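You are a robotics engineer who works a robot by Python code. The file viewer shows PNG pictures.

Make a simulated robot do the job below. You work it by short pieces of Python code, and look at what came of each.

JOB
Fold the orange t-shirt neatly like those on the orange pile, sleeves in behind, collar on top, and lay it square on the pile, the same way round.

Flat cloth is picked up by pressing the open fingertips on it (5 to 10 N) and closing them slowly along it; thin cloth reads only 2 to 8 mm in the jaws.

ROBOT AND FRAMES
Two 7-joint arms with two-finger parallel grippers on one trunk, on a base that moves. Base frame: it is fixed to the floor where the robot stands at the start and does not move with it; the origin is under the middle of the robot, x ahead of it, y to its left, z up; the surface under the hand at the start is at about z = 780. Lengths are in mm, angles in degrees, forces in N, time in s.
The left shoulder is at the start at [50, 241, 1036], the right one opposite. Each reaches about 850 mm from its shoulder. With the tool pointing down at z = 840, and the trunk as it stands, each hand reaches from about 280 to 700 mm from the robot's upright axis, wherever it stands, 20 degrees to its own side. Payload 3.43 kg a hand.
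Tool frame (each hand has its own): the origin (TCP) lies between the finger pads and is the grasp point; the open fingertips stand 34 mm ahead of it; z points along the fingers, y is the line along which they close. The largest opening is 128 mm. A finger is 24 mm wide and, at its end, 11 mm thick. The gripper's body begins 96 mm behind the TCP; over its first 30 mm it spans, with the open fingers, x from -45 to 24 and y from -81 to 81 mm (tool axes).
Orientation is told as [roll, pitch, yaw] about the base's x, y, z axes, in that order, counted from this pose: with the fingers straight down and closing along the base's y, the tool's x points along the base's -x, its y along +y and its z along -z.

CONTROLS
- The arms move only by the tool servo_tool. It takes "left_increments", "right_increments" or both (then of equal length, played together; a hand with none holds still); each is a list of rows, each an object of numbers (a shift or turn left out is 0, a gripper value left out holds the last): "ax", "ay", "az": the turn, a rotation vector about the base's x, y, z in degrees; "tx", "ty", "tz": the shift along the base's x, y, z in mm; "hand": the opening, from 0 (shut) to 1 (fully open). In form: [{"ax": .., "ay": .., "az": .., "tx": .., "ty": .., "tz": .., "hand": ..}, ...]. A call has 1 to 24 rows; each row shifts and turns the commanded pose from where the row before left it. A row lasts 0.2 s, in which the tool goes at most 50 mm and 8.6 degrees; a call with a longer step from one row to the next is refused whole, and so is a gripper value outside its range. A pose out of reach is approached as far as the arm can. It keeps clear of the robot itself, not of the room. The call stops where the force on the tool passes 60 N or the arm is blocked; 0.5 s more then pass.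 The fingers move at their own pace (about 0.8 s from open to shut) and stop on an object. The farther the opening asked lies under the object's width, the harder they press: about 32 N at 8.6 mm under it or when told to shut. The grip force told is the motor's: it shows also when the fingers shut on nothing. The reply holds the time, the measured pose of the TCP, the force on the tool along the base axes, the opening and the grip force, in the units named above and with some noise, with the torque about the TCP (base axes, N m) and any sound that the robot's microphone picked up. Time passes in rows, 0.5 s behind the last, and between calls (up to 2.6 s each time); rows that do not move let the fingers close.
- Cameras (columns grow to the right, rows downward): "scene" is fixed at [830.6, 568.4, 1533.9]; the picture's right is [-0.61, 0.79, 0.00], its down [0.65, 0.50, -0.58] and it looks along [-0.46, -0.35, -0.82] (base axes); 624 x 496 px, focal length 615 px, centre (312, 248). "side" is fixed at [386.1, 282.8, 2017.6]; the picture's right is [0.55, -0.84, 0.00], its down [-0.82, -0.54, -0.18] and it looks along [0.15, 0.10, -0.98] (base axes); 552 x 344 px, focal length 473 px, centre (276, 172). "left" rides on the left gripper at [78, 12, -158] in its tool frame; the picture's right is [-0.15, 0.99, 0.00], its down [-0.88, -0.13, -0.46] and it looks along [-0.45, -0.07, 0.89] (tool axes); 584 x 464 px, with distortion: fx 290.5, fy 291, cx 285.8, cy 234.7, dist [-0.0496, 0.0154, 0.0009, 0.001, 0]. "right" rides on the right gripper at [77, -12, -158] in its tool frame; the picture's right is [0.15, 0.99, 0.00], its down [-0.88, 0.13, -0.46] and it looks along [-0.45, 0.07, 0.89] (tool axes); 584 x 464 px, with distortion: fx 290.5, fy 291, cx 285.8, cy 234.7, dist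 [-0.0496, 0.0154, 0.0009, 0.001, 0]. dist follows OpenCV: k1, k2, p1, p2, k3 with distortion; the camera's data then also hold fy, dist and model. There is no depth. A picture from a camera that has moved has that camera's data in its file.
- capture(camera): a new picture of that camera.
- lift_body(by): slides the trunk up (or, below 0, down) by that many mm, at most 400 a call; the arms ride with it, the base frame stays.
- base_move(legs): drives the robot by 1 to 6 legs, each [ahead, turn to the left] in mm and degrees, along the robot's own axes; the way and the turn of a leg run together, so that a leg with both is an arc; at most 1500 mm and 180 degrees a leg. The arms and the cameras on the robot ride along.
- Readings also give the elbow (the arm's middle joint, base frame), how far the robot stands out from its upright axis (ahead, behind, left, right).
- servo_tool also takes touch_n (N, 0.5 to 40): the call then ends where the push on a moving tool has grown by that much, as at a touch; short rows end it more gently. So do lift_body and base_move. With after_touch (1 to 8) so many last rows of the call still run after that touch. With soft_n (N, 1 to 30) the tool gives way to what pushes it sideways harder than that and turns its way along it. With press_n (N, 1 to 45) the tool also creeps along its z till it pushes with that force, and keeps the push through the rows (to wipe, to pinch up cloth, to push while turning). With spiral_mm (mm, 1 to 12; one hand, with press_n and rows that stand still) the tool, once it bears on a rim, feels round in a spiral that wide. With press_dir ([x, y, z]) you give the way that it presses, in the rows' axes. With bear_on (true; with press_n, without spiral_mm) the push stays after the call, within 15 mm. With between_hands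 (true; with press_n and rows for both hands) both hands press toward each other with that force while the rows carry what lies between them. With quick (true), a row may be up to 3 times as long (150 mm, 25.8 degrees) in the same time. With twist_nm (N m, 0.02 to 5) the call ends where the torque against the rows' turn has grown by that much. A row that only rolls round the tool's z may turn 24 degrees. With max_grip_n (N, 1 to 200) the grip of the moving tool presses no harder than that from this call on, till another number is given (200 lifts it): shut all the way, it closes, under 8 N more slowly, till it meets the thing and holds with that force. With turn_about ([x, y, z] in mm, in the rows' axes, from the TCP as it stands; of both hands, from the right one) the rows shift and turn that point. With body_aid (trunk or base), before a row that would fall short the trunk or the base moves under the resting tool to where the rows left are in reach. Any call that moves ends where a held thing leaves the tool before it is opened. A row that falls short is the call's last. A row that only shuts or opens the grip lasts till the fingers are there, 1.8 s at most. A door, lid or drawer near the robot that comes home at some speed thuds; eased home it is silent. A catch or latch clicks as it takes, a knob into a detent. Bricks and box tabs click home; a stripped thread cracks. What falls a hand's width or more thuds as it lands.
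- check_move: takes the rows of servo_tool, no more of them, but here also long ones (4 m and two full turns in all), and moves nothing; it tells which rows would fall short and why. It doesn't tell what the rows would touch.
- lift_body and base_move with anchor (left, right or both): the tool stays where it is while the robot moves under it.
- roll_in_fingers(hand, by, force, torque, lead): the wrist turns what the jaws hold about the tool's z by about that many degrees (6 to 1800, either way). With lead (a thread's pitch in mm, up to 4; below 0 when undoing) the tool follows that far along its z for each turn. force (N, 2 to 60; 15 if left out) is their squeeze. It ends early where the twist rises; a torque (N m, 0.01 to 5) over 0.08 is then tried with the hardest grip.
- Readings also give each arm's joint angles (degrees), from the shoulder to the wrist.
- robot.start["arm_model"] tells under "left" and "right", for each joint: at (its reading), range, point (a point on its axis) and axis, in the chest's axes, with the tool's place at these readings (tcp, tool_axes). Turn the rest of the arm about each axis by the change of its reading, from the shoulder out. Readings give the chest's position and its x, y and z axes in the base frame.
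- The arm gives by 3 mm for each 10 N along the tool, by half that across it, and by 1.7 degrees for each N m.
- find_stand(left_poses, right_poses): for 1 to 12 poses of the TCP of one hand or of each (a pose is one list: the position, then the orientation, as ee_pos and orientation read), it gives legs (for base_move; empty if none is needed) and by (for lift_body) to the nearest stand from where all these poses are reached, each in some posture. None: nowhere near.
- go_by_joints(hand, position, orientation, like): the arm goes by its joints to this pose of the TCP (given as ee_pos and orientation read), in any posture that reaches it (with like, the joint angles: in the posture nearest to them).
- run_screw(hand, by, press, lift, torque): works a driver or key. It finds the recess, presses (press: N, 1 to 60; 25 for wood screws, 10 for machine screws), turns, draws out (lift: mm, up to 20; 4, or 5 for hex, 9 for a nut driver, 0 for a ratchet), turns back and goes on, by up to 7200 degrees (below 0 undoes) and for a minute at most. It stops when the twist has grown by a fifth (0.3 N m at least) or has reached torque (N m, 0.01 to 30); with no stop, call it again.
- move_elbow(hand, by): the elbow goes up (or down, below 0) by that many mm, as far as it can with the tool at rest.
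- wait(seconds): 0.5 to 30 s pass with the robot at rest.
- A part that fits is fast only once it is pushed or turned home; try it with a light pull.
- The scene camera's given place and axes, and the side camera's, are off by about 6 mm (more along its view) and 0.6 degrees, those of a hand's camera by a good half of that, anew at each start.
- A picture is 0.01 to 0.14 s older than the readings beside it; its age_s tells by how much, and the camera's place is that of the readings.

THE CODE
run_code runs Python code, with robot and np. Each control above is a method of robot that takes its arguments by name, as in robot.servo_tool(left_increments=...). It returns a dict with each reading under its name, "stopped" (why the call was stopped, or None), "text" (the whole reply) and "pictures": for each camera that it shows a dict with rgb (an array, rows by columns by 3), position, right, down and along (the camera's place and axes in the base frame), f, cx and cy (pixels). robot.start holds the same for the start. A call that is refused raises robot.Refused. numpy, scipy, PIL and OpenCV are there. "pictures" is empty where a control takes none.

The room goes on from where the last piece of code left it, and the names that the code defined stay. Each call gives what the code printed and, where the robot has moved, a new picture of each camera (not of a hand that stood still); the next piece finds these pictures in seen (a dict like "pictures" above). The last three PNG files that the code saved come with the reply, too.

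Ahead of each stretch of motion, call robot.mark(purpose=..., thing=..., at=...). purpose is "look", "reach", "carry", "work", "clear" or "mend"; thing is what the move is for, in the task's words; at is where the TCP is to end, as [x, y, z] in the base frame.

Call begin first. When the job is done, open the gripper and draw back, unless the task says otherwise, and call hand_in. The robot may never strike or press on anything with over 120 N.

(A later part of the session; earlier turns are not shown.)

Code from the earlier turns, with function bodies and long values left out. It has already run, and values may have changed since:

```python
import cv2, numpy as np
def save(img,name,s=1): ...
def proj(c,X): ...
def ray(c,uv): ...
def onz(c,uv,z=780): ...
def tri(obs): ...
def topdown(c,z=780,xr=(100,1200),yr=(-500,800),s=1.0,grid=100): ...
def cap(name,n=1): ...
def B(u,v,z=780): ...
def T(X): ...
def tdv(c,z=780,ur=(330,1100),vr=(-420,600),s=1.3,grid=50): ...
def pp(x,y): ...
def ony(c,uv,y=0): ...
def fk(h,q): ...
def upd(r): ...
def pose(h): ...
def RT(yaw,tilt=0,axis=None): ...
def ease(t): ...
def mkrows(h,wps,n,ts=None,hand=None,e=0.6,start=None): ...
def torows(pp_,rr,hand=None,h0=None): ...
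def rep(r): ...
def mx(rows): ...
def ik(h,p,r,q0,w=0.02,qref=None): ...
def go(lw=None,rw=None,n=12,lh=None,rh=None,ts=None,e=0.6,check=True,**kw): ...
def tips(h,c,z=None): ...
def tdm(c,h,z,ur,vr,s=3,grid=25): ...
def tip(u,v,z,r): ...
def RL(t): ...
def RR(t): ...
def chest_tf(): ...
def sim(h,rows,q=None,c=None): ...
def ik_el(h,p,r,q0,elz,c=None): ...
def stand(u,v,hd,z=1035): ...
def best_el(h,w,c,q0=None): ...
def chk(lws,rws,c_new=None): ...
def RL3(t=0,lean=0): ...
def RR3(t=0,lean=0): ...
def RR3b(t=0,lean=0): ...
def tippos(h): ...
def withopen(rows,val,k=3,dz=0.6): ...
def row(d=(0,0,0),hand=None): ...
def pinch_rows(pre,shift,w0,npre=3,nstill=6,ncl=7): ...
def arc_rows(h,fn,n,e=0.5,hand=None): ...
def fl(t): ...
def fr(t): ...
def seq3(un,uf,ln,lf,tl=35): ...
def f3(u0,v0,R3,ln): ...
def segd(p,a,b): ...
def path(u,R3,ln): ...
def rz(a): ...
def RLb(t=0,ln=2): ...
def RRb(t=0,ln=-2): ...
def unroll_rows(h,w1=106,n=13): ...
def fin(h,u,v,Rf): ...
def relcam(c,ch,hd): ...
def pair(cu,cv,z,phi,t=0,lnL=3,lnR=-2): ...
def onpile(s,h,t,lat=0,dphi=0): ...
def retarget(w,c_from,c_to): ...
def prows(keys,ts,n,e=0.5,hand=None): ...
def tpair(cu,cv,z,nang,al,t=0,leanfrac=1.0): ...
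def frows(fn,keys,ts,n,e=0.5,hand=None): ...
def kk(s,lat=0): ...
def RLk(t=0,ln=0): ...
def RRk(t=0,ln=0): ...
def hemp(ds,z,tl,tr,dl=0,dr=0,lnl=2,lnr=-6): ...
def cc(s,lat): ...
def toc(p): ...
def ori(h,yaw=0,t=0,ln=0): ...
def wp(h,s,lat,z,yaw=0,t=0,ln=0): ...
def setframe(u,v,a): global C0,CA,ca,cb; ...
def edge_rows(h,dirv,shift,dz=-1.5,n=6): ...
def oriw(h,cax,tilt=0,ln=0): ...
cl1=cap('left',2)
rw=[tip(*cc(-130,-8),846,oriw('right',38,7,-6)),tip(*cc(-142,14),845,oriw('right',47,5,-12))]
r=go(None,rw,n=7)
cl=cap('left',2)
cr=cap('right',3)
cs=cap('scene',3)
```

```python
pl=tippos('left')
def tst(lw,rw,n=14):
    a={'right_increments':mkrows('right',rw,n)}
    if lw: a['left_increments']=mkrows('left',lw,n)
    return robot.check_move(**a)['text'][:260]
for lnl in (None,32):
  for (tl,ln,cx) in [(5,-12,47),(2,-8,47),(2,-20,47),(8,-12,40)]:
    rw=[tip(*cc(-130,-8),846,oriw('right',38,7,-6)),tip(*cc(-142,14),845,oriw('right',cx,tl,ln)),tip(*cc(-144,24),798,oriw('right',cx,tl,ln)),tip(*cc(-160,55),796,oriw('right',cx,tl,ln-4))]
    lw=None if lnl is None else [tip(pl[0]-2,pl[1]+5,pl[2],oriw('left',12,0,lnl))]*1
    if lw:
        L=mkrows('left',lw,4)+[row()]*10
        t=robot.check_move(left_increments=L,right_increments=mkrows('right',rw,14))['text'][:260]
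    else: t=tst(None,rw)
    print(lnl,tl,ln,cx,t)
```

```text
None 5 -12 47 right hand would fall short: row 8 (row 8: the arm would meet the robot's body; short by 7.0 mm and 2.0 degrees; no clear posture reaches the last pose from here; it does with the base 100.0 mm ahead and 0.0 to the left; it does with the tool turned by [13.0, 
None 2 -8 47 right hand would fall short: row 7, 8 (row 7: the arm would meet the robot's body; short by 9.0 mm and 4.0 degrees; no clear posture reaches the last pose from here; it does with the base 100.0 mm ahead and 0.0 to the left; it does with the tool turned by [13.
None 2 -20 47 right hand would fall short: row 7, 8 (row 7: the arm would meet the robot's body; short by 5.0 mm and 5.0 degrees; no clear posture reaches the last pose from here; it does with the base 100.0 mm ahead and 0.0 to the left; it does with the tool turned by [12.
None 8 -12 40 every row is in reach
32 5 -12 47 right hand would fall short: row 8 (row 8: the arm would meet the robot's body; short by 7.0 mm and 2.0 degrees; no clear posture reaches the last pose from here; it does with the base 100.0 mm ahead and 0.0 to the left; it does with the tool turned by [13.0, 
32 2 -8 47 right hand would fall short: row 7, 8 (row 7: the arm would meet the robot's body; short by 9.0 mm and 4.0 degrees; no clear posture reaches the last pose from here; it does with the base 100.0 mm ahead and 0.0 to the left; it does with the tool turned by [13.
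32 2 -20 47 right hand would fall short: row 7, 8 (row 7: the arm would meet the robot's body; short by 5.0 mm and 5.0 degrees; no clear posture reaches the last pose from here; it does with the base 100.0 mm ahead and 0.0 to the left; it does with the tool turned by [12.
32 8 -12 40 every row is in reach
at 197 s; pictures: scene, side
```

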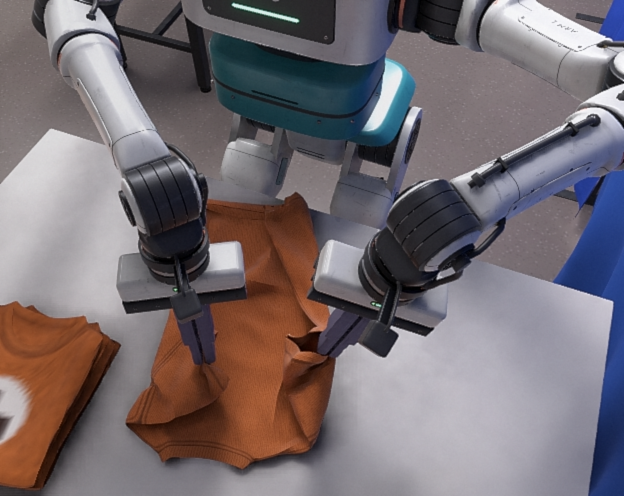

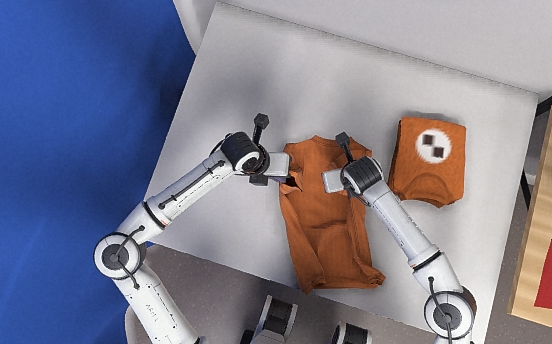

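```python
rw=[tip(*cc(-130,-8),846,oriw('right',38,11,-6)),tip(*cc(-142,14),845,oriw('right',47,13,-12))]
r=go(None,rw,n=7)
cl=cap('left',2); cr=cap('right',3); cs=cap('scene',3); cd=cap('side',3)
save(np.hstack([cl['rgb'],cr['rgb']]),'hands.png',1.5)
save(np.hstack([tdv(cs,788,(560,850),(-60,260),2.6,25),tdv(cr,788,(560,850),(-60,260),2.6,25)]),'td.png')
```

```text
[array([9.7, 4.4])]
stopped: None | base [119.9, 11.4, 15.0] chest [121.4, 13.3, 1034.4]
left uvz [636.2 225.9 894. ] ori [18.0, 0.0, -152.3] F [0.3, -0.1, -1.5] w 3.0 g 4.0 elbow [ 366.  455. 1100.] q [110.5, 53.5, -104.1, 89.4, 114.3, -79.6, -133.6]
right uvz [660.  86. 878.] ori [-11.8, 13.3, -116.9] F [1.8, -0.4, 0.1] w 3.4 g 4.7 elbow [ 465. -215. 1108.] q [104.9, -5.9, -104.5, 50.4, -57.6, 73.4, 2.8]
at 199 s; pictures: scene, right, side, hands.png, td.png
```

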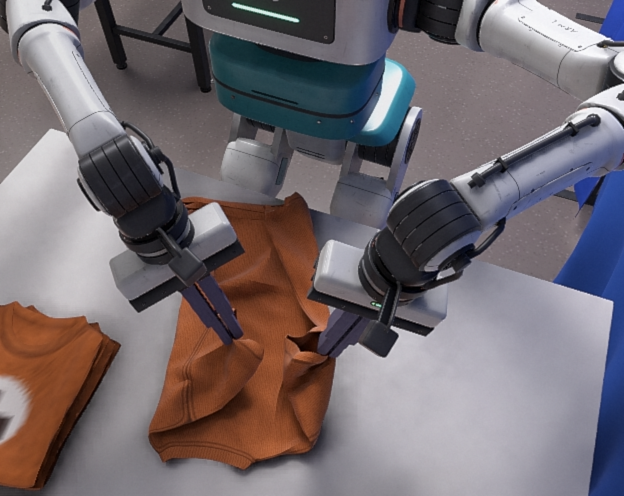

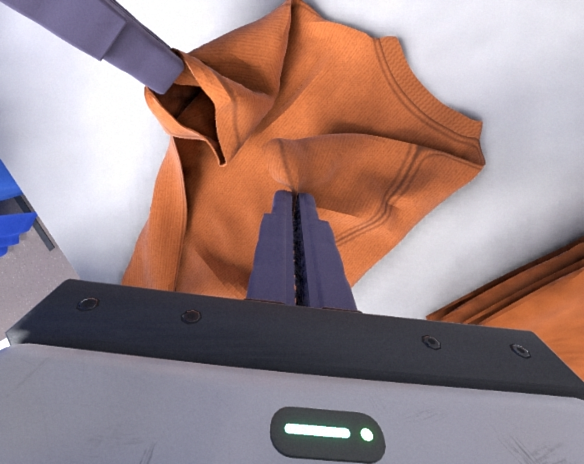

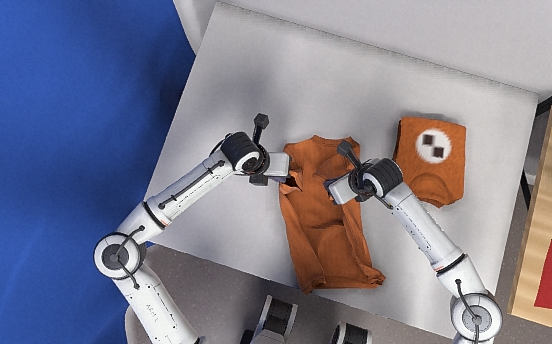

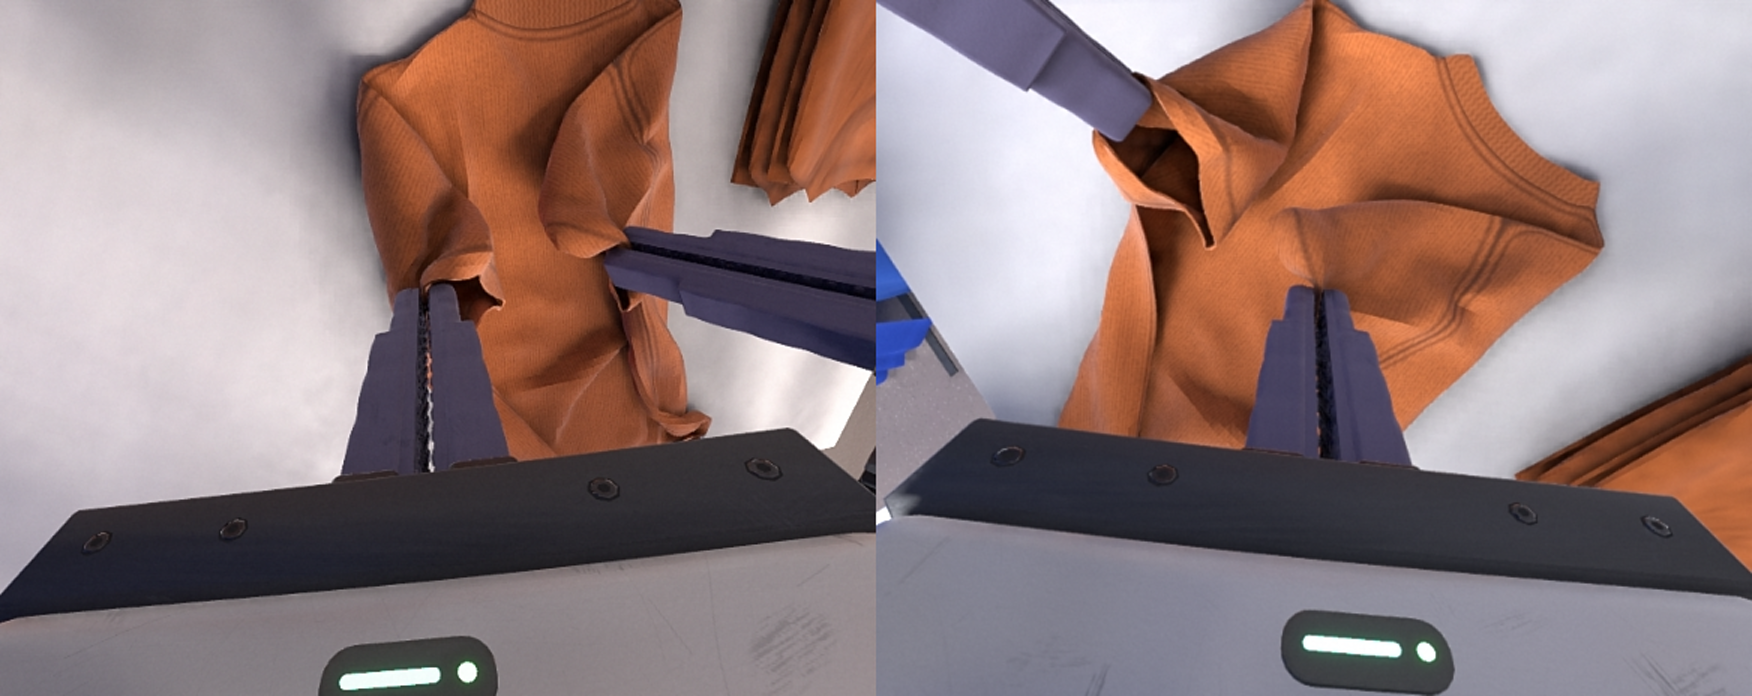

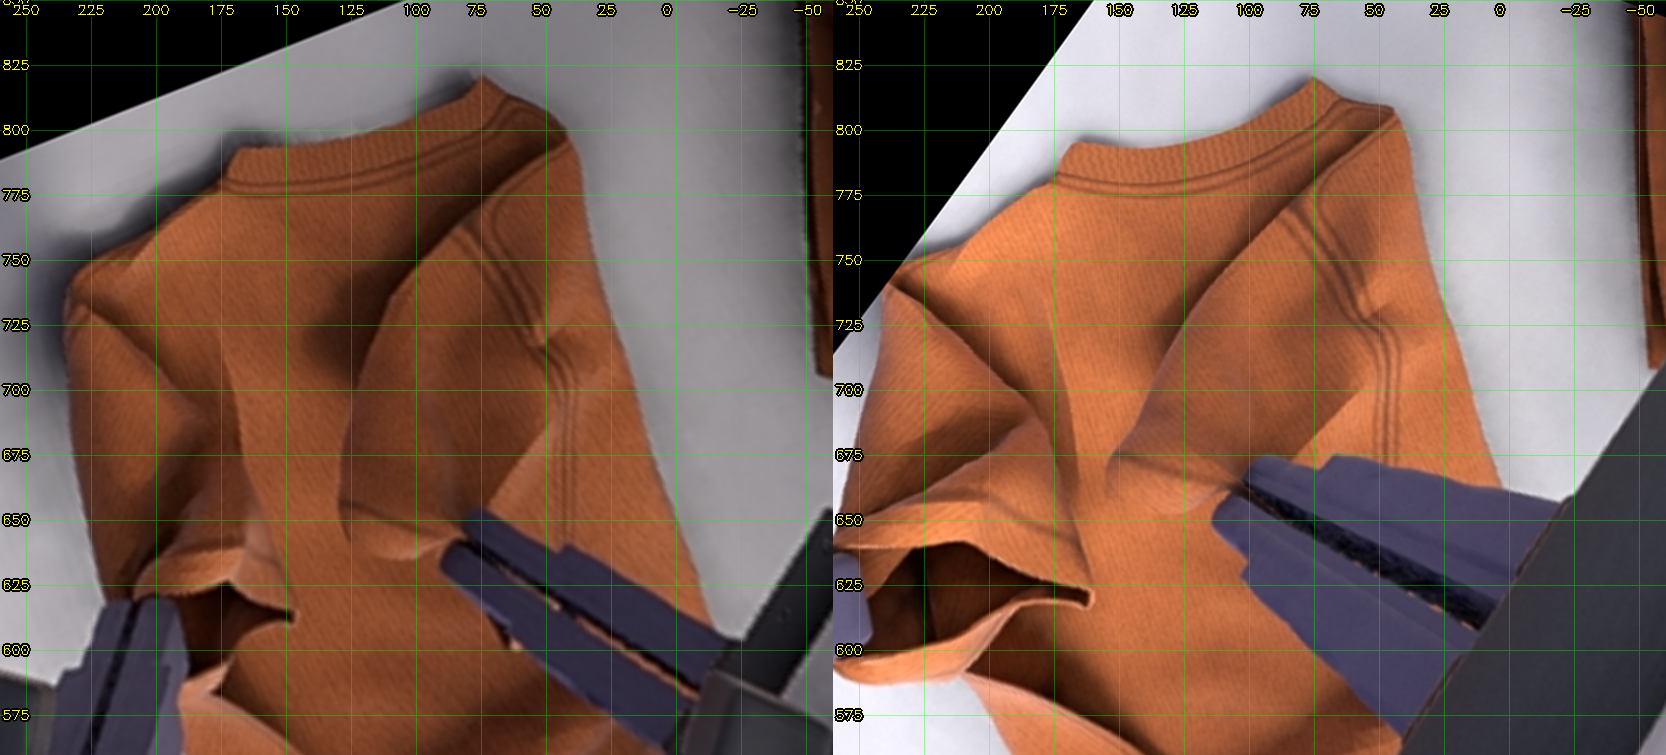

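```python
setframe(806,121,15); print(toc(tippos('right')))
o=oriw('right',47,13,-12)
rw=[tip(*cc(-149,22),822,o),tip(*cc(-151,26),798,o)]
rows=mkrows('right',rw,6)
d=np.array([np.cos(np.radians(137)),np.sin(np.radians(137))])
rows+=[row((d[0]*3,d[1]*3,0),0.12),row((d[0]*5,d[1]*5,0),0.2),row((d[0]*5,d[1]*5,0),0.22)]+[row((d[0]*8,d[1]*8,0)) for _ in range(4)]+[row((d[0]*5,d[1]*5,4)),row((0,0,12)),row((4,-6,20))]
print(robot.check_move(right_increments=rows)['text'])
```

```text
[-147.31215544   13.91819528]
every row is in reach
at 199 s; pictures: scene, side
```

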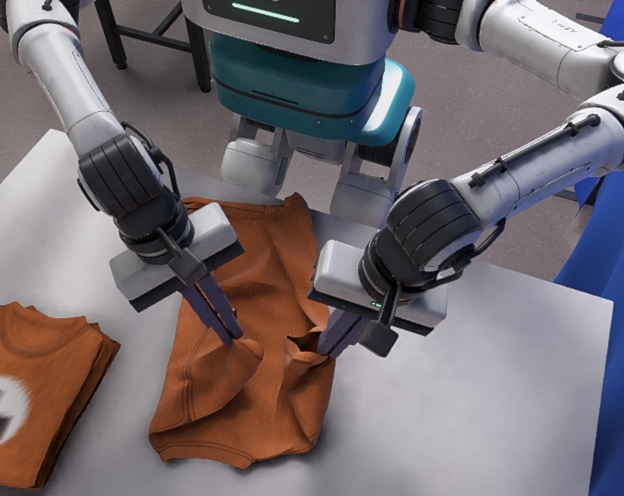

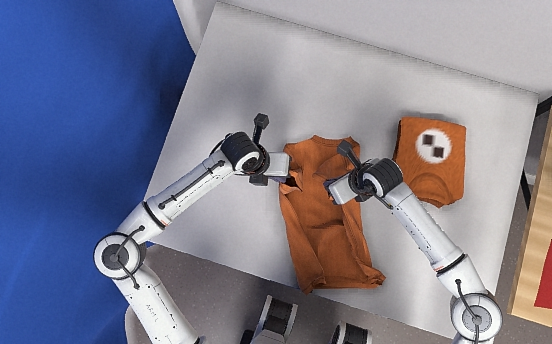

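```python
r=robot.servo_tool(right_increments=rows[:9]); rep(r); print(tippos('right'))
cl=cap('left',2); cr=cap('right',3); cs=cap('scene',3)
save(np.hstack([cl['rgb'][0:300,200:520],cr['rgb'][0:300,140:500]]),'hands.png',2.5)
save(cs['rgb'][280:,100:360],'sc.png',4)
```

```text
stopped: None | base [119.9, 11.4, 15.0] chest [121.3, 13.4, 1034.4]
left uvz [636.1 226.  894. ] ori [18.0, 0.0, -152.3] F [0.2, 0.0, -1.5] w 3.0 g 4.3 elbow [ 366.  455. 1100.] q [110.5, 53.5, -104.1, 89.3, 114.3, -79.6, -133.6]
right uvz [643.  106.7 829.6] ori [-12.1, 12.6, -117.0] F [2.1, -0.3, -1.3] w 28.5 g 0.1 elbow [ 468. -205. 1087.] q [101.0, -7.9, -106.5, 53.1, -59.9, 68.3, 6.2]
[642.75360364 116.8806923  797.15600829]
at 202 s; pictures: scene, right, side, hands.png, sc.png
```

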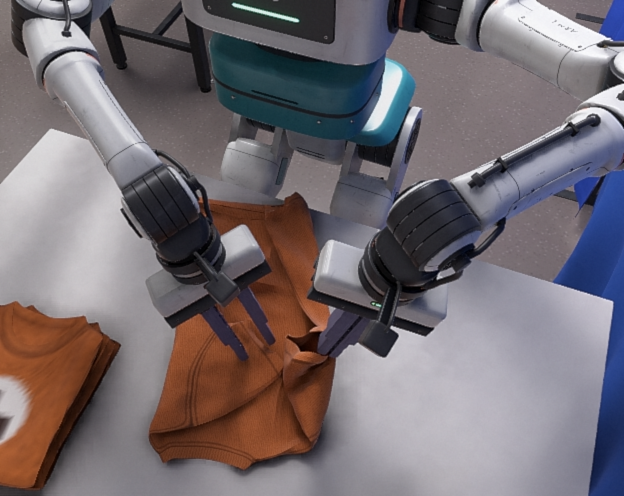

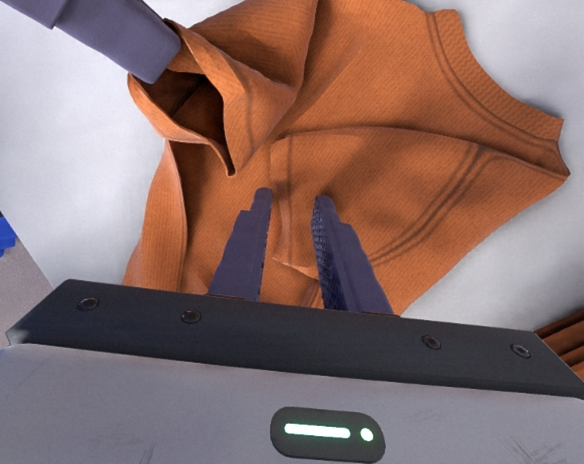

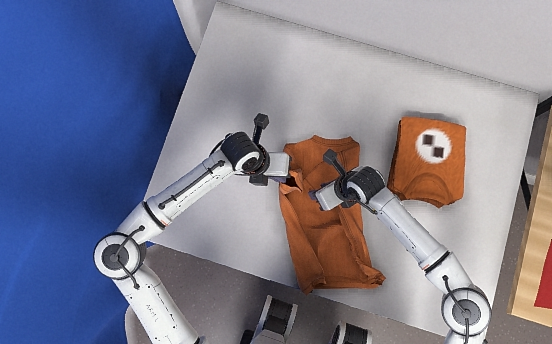

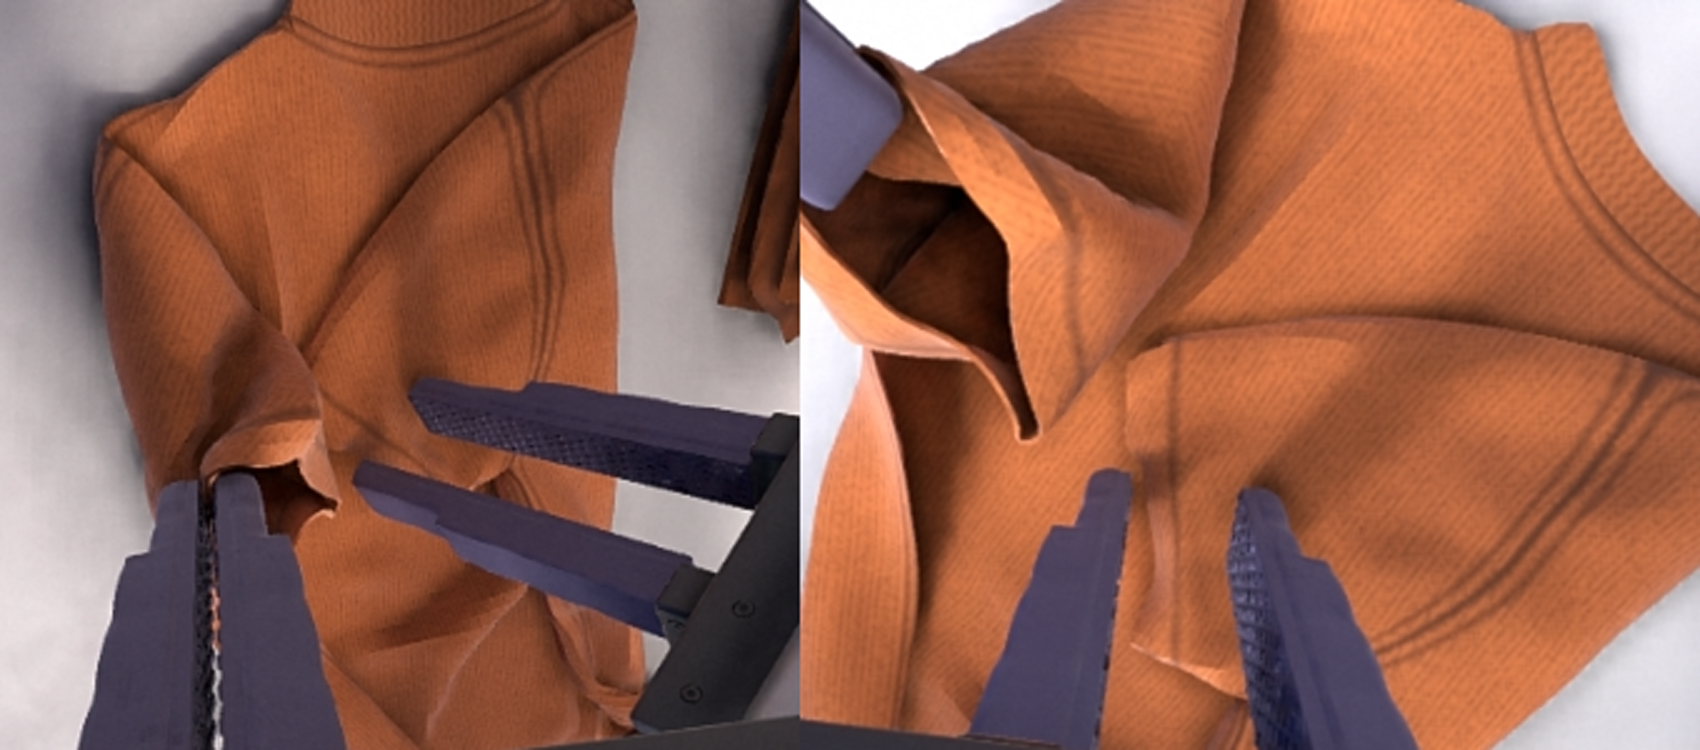

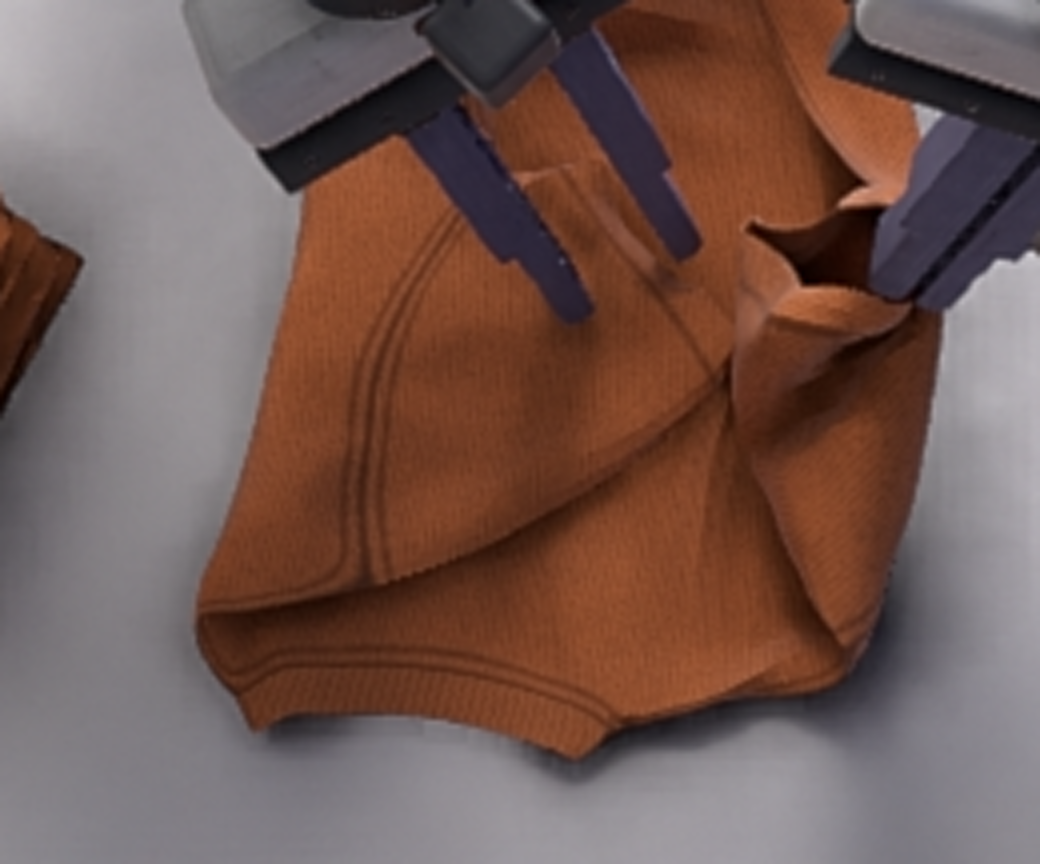

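```python
robot.mark(purpose='mend',thing='orange t-shirt: draw the left sleeve in across the back; right hand to the right hem corner',at=list(map(float,tip(*cc(-151,-12),803,oriw('left',-17,0,10))[0])))
print(toc(tippos('left')))
rw=[tip(642,108,840,oriw('right',45,12,-12)),tip(570,20,880,oriw('right',28,6,-6)),tip(468,-62,865,oriw('right',15,0,0))]
lw=[tip(*cc(-138,125),870,oriw('left',11,0,18)),tip(*cc(-142,72),885,oriw('left',0,0,15)),tip(*cc(-147,2),850,oriw('left',-15,0,11))]
r=go(lw,rw,n=16,ts=[0.25,0.62,1],e=0.5)
cl=cap('left',2); cr=cap('right',3); cs=cap('scene',3); cd=cap('side',3)
save(np.hstack([cl['rgb'],cr['rgb']]),'hands.png',1.5)
save(np.hstack([tdv(cs,788,(560,850),(-60,260),2.6,25),tdv(cl,788,(560,850),(-60,260),2.6,25)]),'td.png')
```

```text
[-137.48716747  134.86281237]
[array([14.2,  3. ]), array([30.4,  4.2])]
stopped: None | base [119.9, 11.4, 15.0] chest [121.3, 13.4, 1034.8]
left uvz [664.7  91.1 883.7] ori [11.1, 0.1, -178.7] F [0.1, -0.1, -0.9] w 3.0 g 3.6 elbow [ 452.  336. 1110.] q [106.2, 26.3, -102.0, 72.6, 114.7, -84.1, -149.6]
right uvz [468.6 -62.5 899.7] ori [-0.1, 0.3, -149.3] F [0.4, 1.0, -0.1] w 28.5 g 0.1 elbow [ 399. -341. 1226.] q [131.0, 17.5, -112.9, 112.0, -55.4, 70.1, 64.6]
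at 205 s; pictures: scene, right, left, side, hands.png, td.png
```

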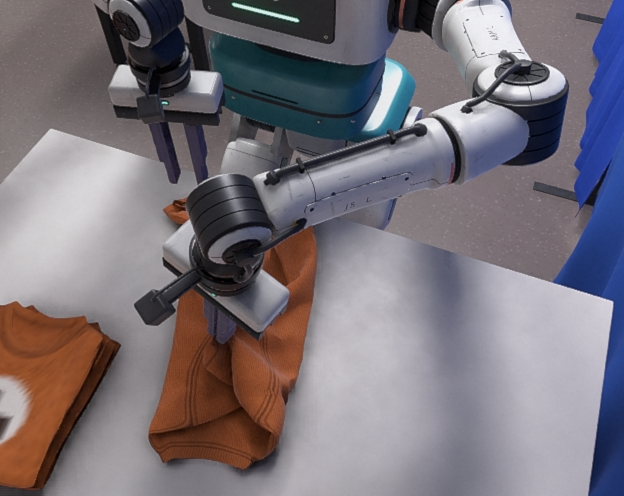

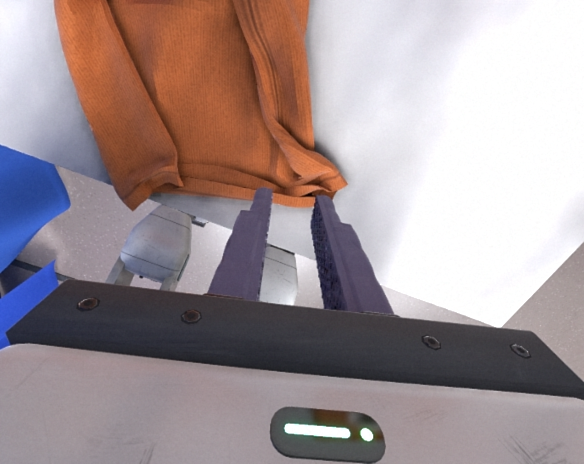

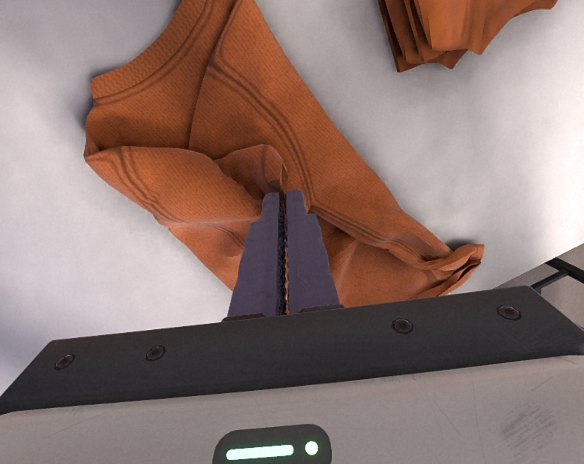

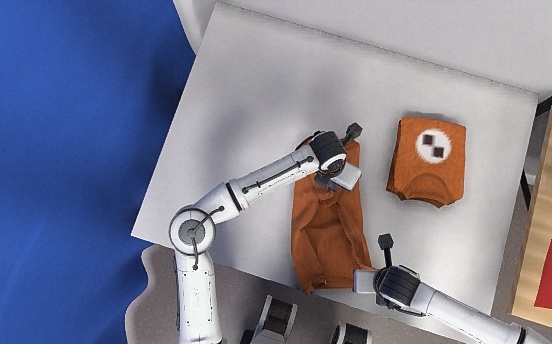

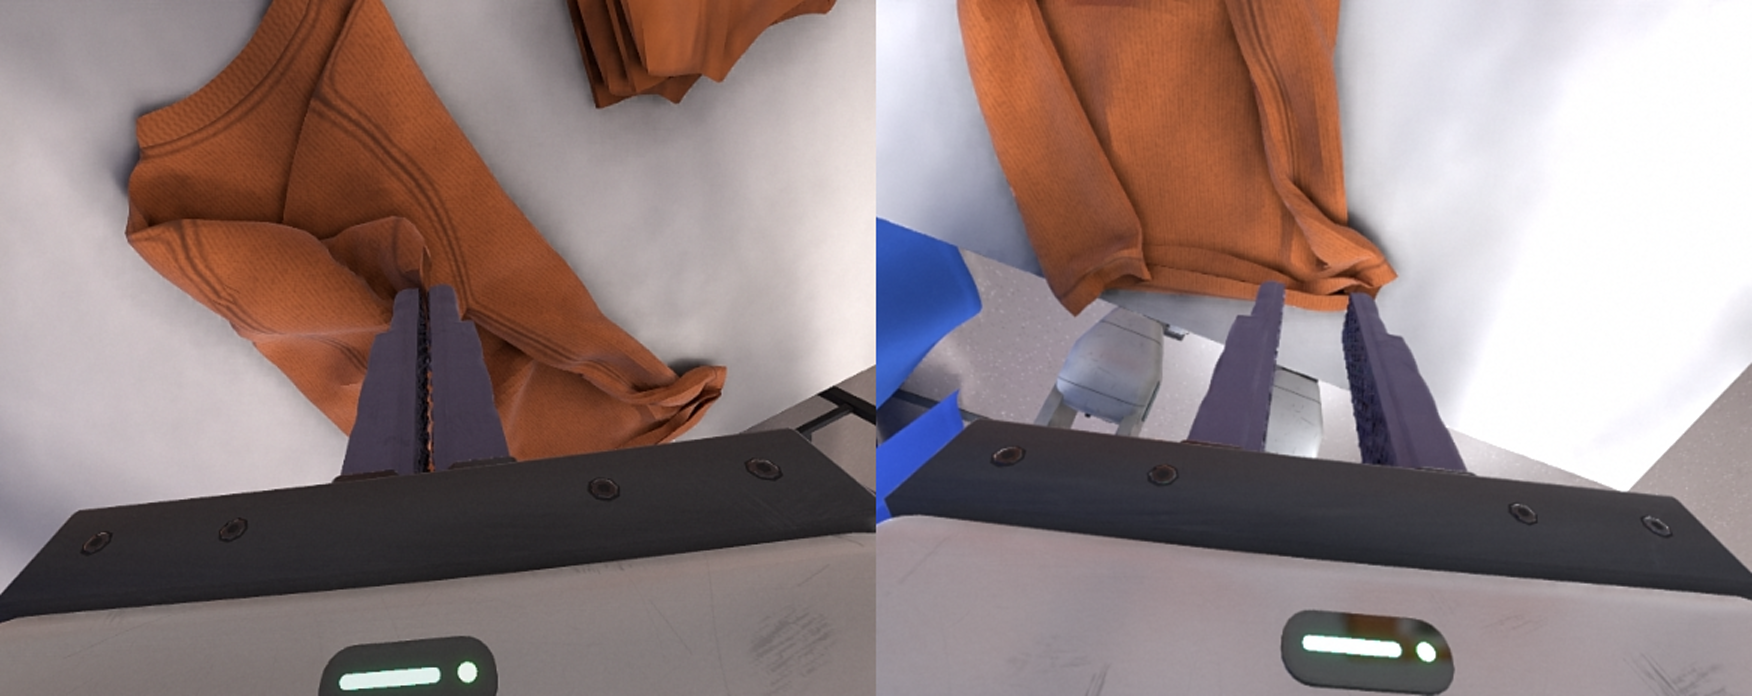

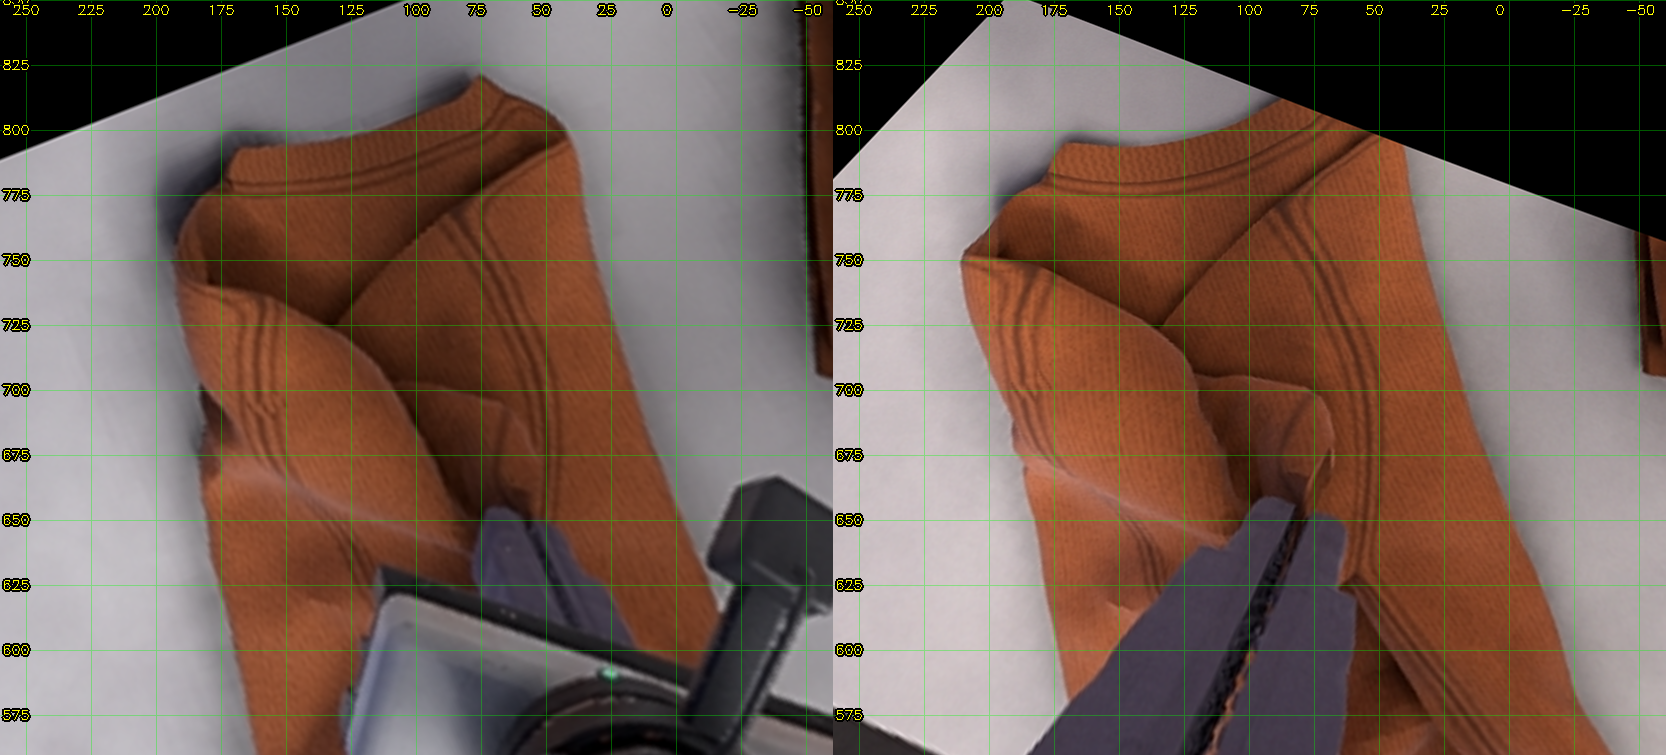

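```python
o=oriw('left',-19,0,9)
rows=mkrows('left',[tip(*cc(-150,-16),832,o),tip(*cc(-152,-22),805,o)],6)
r=robot.servo_tool(left_increments=rows); rep(r)
cl=cap('left',3); cs=cap('scene',3)
save(np.hstack([tdv(cs,790,(540,850),(-60,260),2.6,25),tdv(cl,790,(540,850),(-60,260),2.6,25)]),'td.png')
```

```text
stopped: None | base [119.9, 11.4, 15.0] chest [121.3, 13.3, 1034.8]
left uvz [666.7  65.3 838.4] ori [8.9, 0.1, 176.8] F [1.2, 0.8, 0.2] w 3.0 g 3.4 elbow [ 465.  311. 1093.] q [102.3, 21.3, -104.0, 71.0, 111.7, -80.6, -151.7]
right uvz [468.6 -62.4 899.6] ori [0.0, 0.2, -149.2] F [-0.4, 1.1, -0.5] w 28.5 g 0.0 elbow [ 399. -341. 1226.] q [130.9, 17.5, -112.9, 111.9, -55.4, 70.1, 64.5]
at 207 s; pictures: scene, left, side, td.png
```

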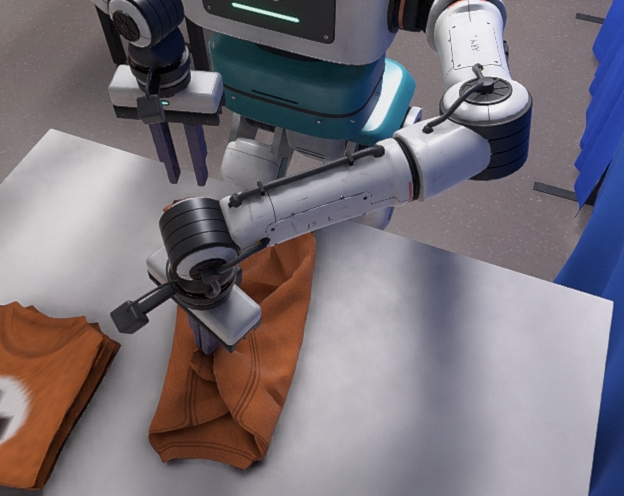

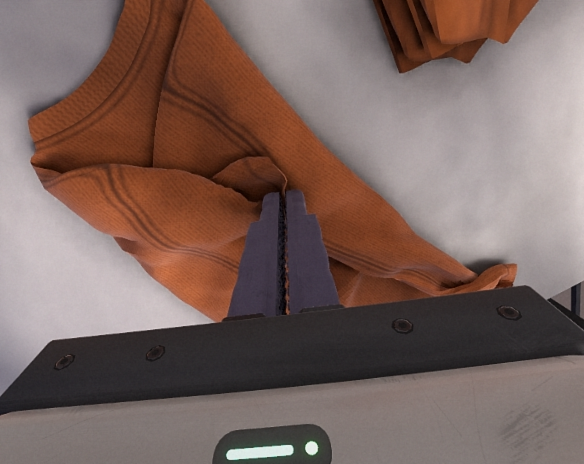

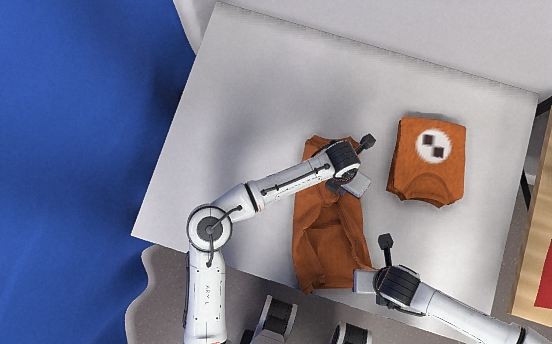

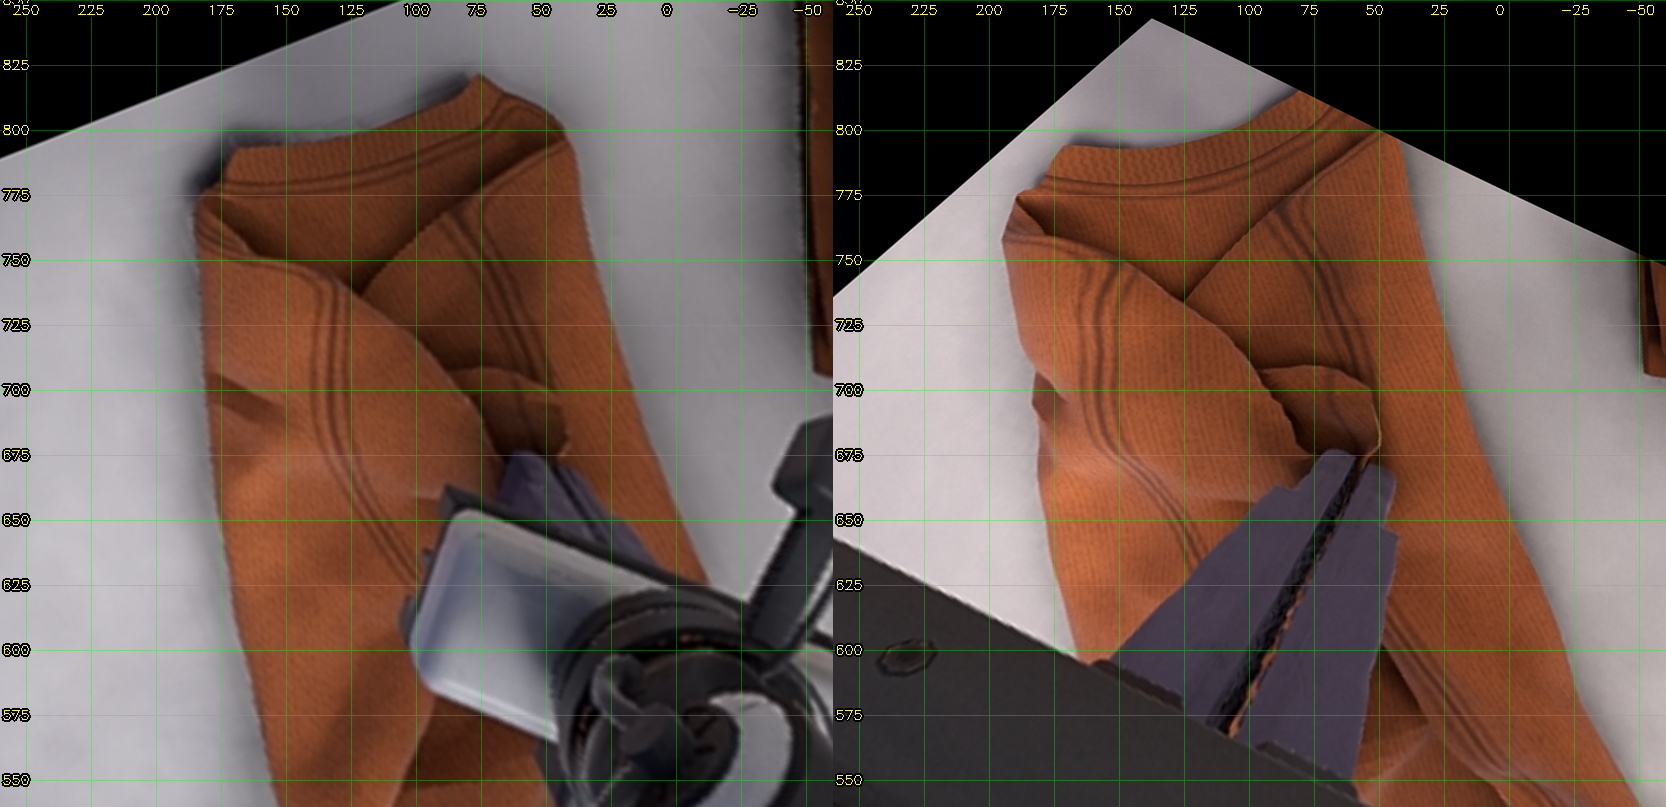

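```python
o=oriw('left',-12,0,7)
rows=mkrows('left',[tip(*cc(-140,-27),800,o)],4)
d=np.array([np.cos(np.radians(-102)),np.sin(np.radians(-102))])
rows+=[row((d[0]*3,d[1]*3,0),0.12),row((d[0]*5,d[1]*5,0),0.2),row((d[0]*5,d[1]*5,0),0.22)]
r=robot.servo_tool(left_increments=rows); rep(r)
cl=cap('left',3); cs=cap('scene',3); cr=cap('right',2)
save(np.hstack([tdv(cs,790,(540,850),(-60,260),2.6,25),tdv(cl,790,(540,850),(-60,260),2.6,25)]),'td.png')
save(cl['rgb'][0:330,0:450],'l.png',3)
```

```text
stopped: None | base [119.9, 11.4, 15.0] chest [121.3, 13.3, 1034.7]
left uvz [676.5  50.  834. ] ori [6.9, -0.3, -176.2] F [0.4, 1.7, -1.0] w 28.5 g 0.0 elbow [ 471.  288. 1096.] q [102.7, 16.9, -106.1, 67.0, 111.9, -79.9, -144.6]
right uvz [468.7 -62.4 899.6] ori [0.0, 0.2, -149.2] F [-0.2, 1.0, -1.0] w 28.5 g 0.0 elbow [ 399. -341. 1226.] q [131.0, 17.5, -112.9, 111.9, -55.3, 70.1, 64.5]
at 209 s; pictures: scene, left, side, td.png, l.png
```

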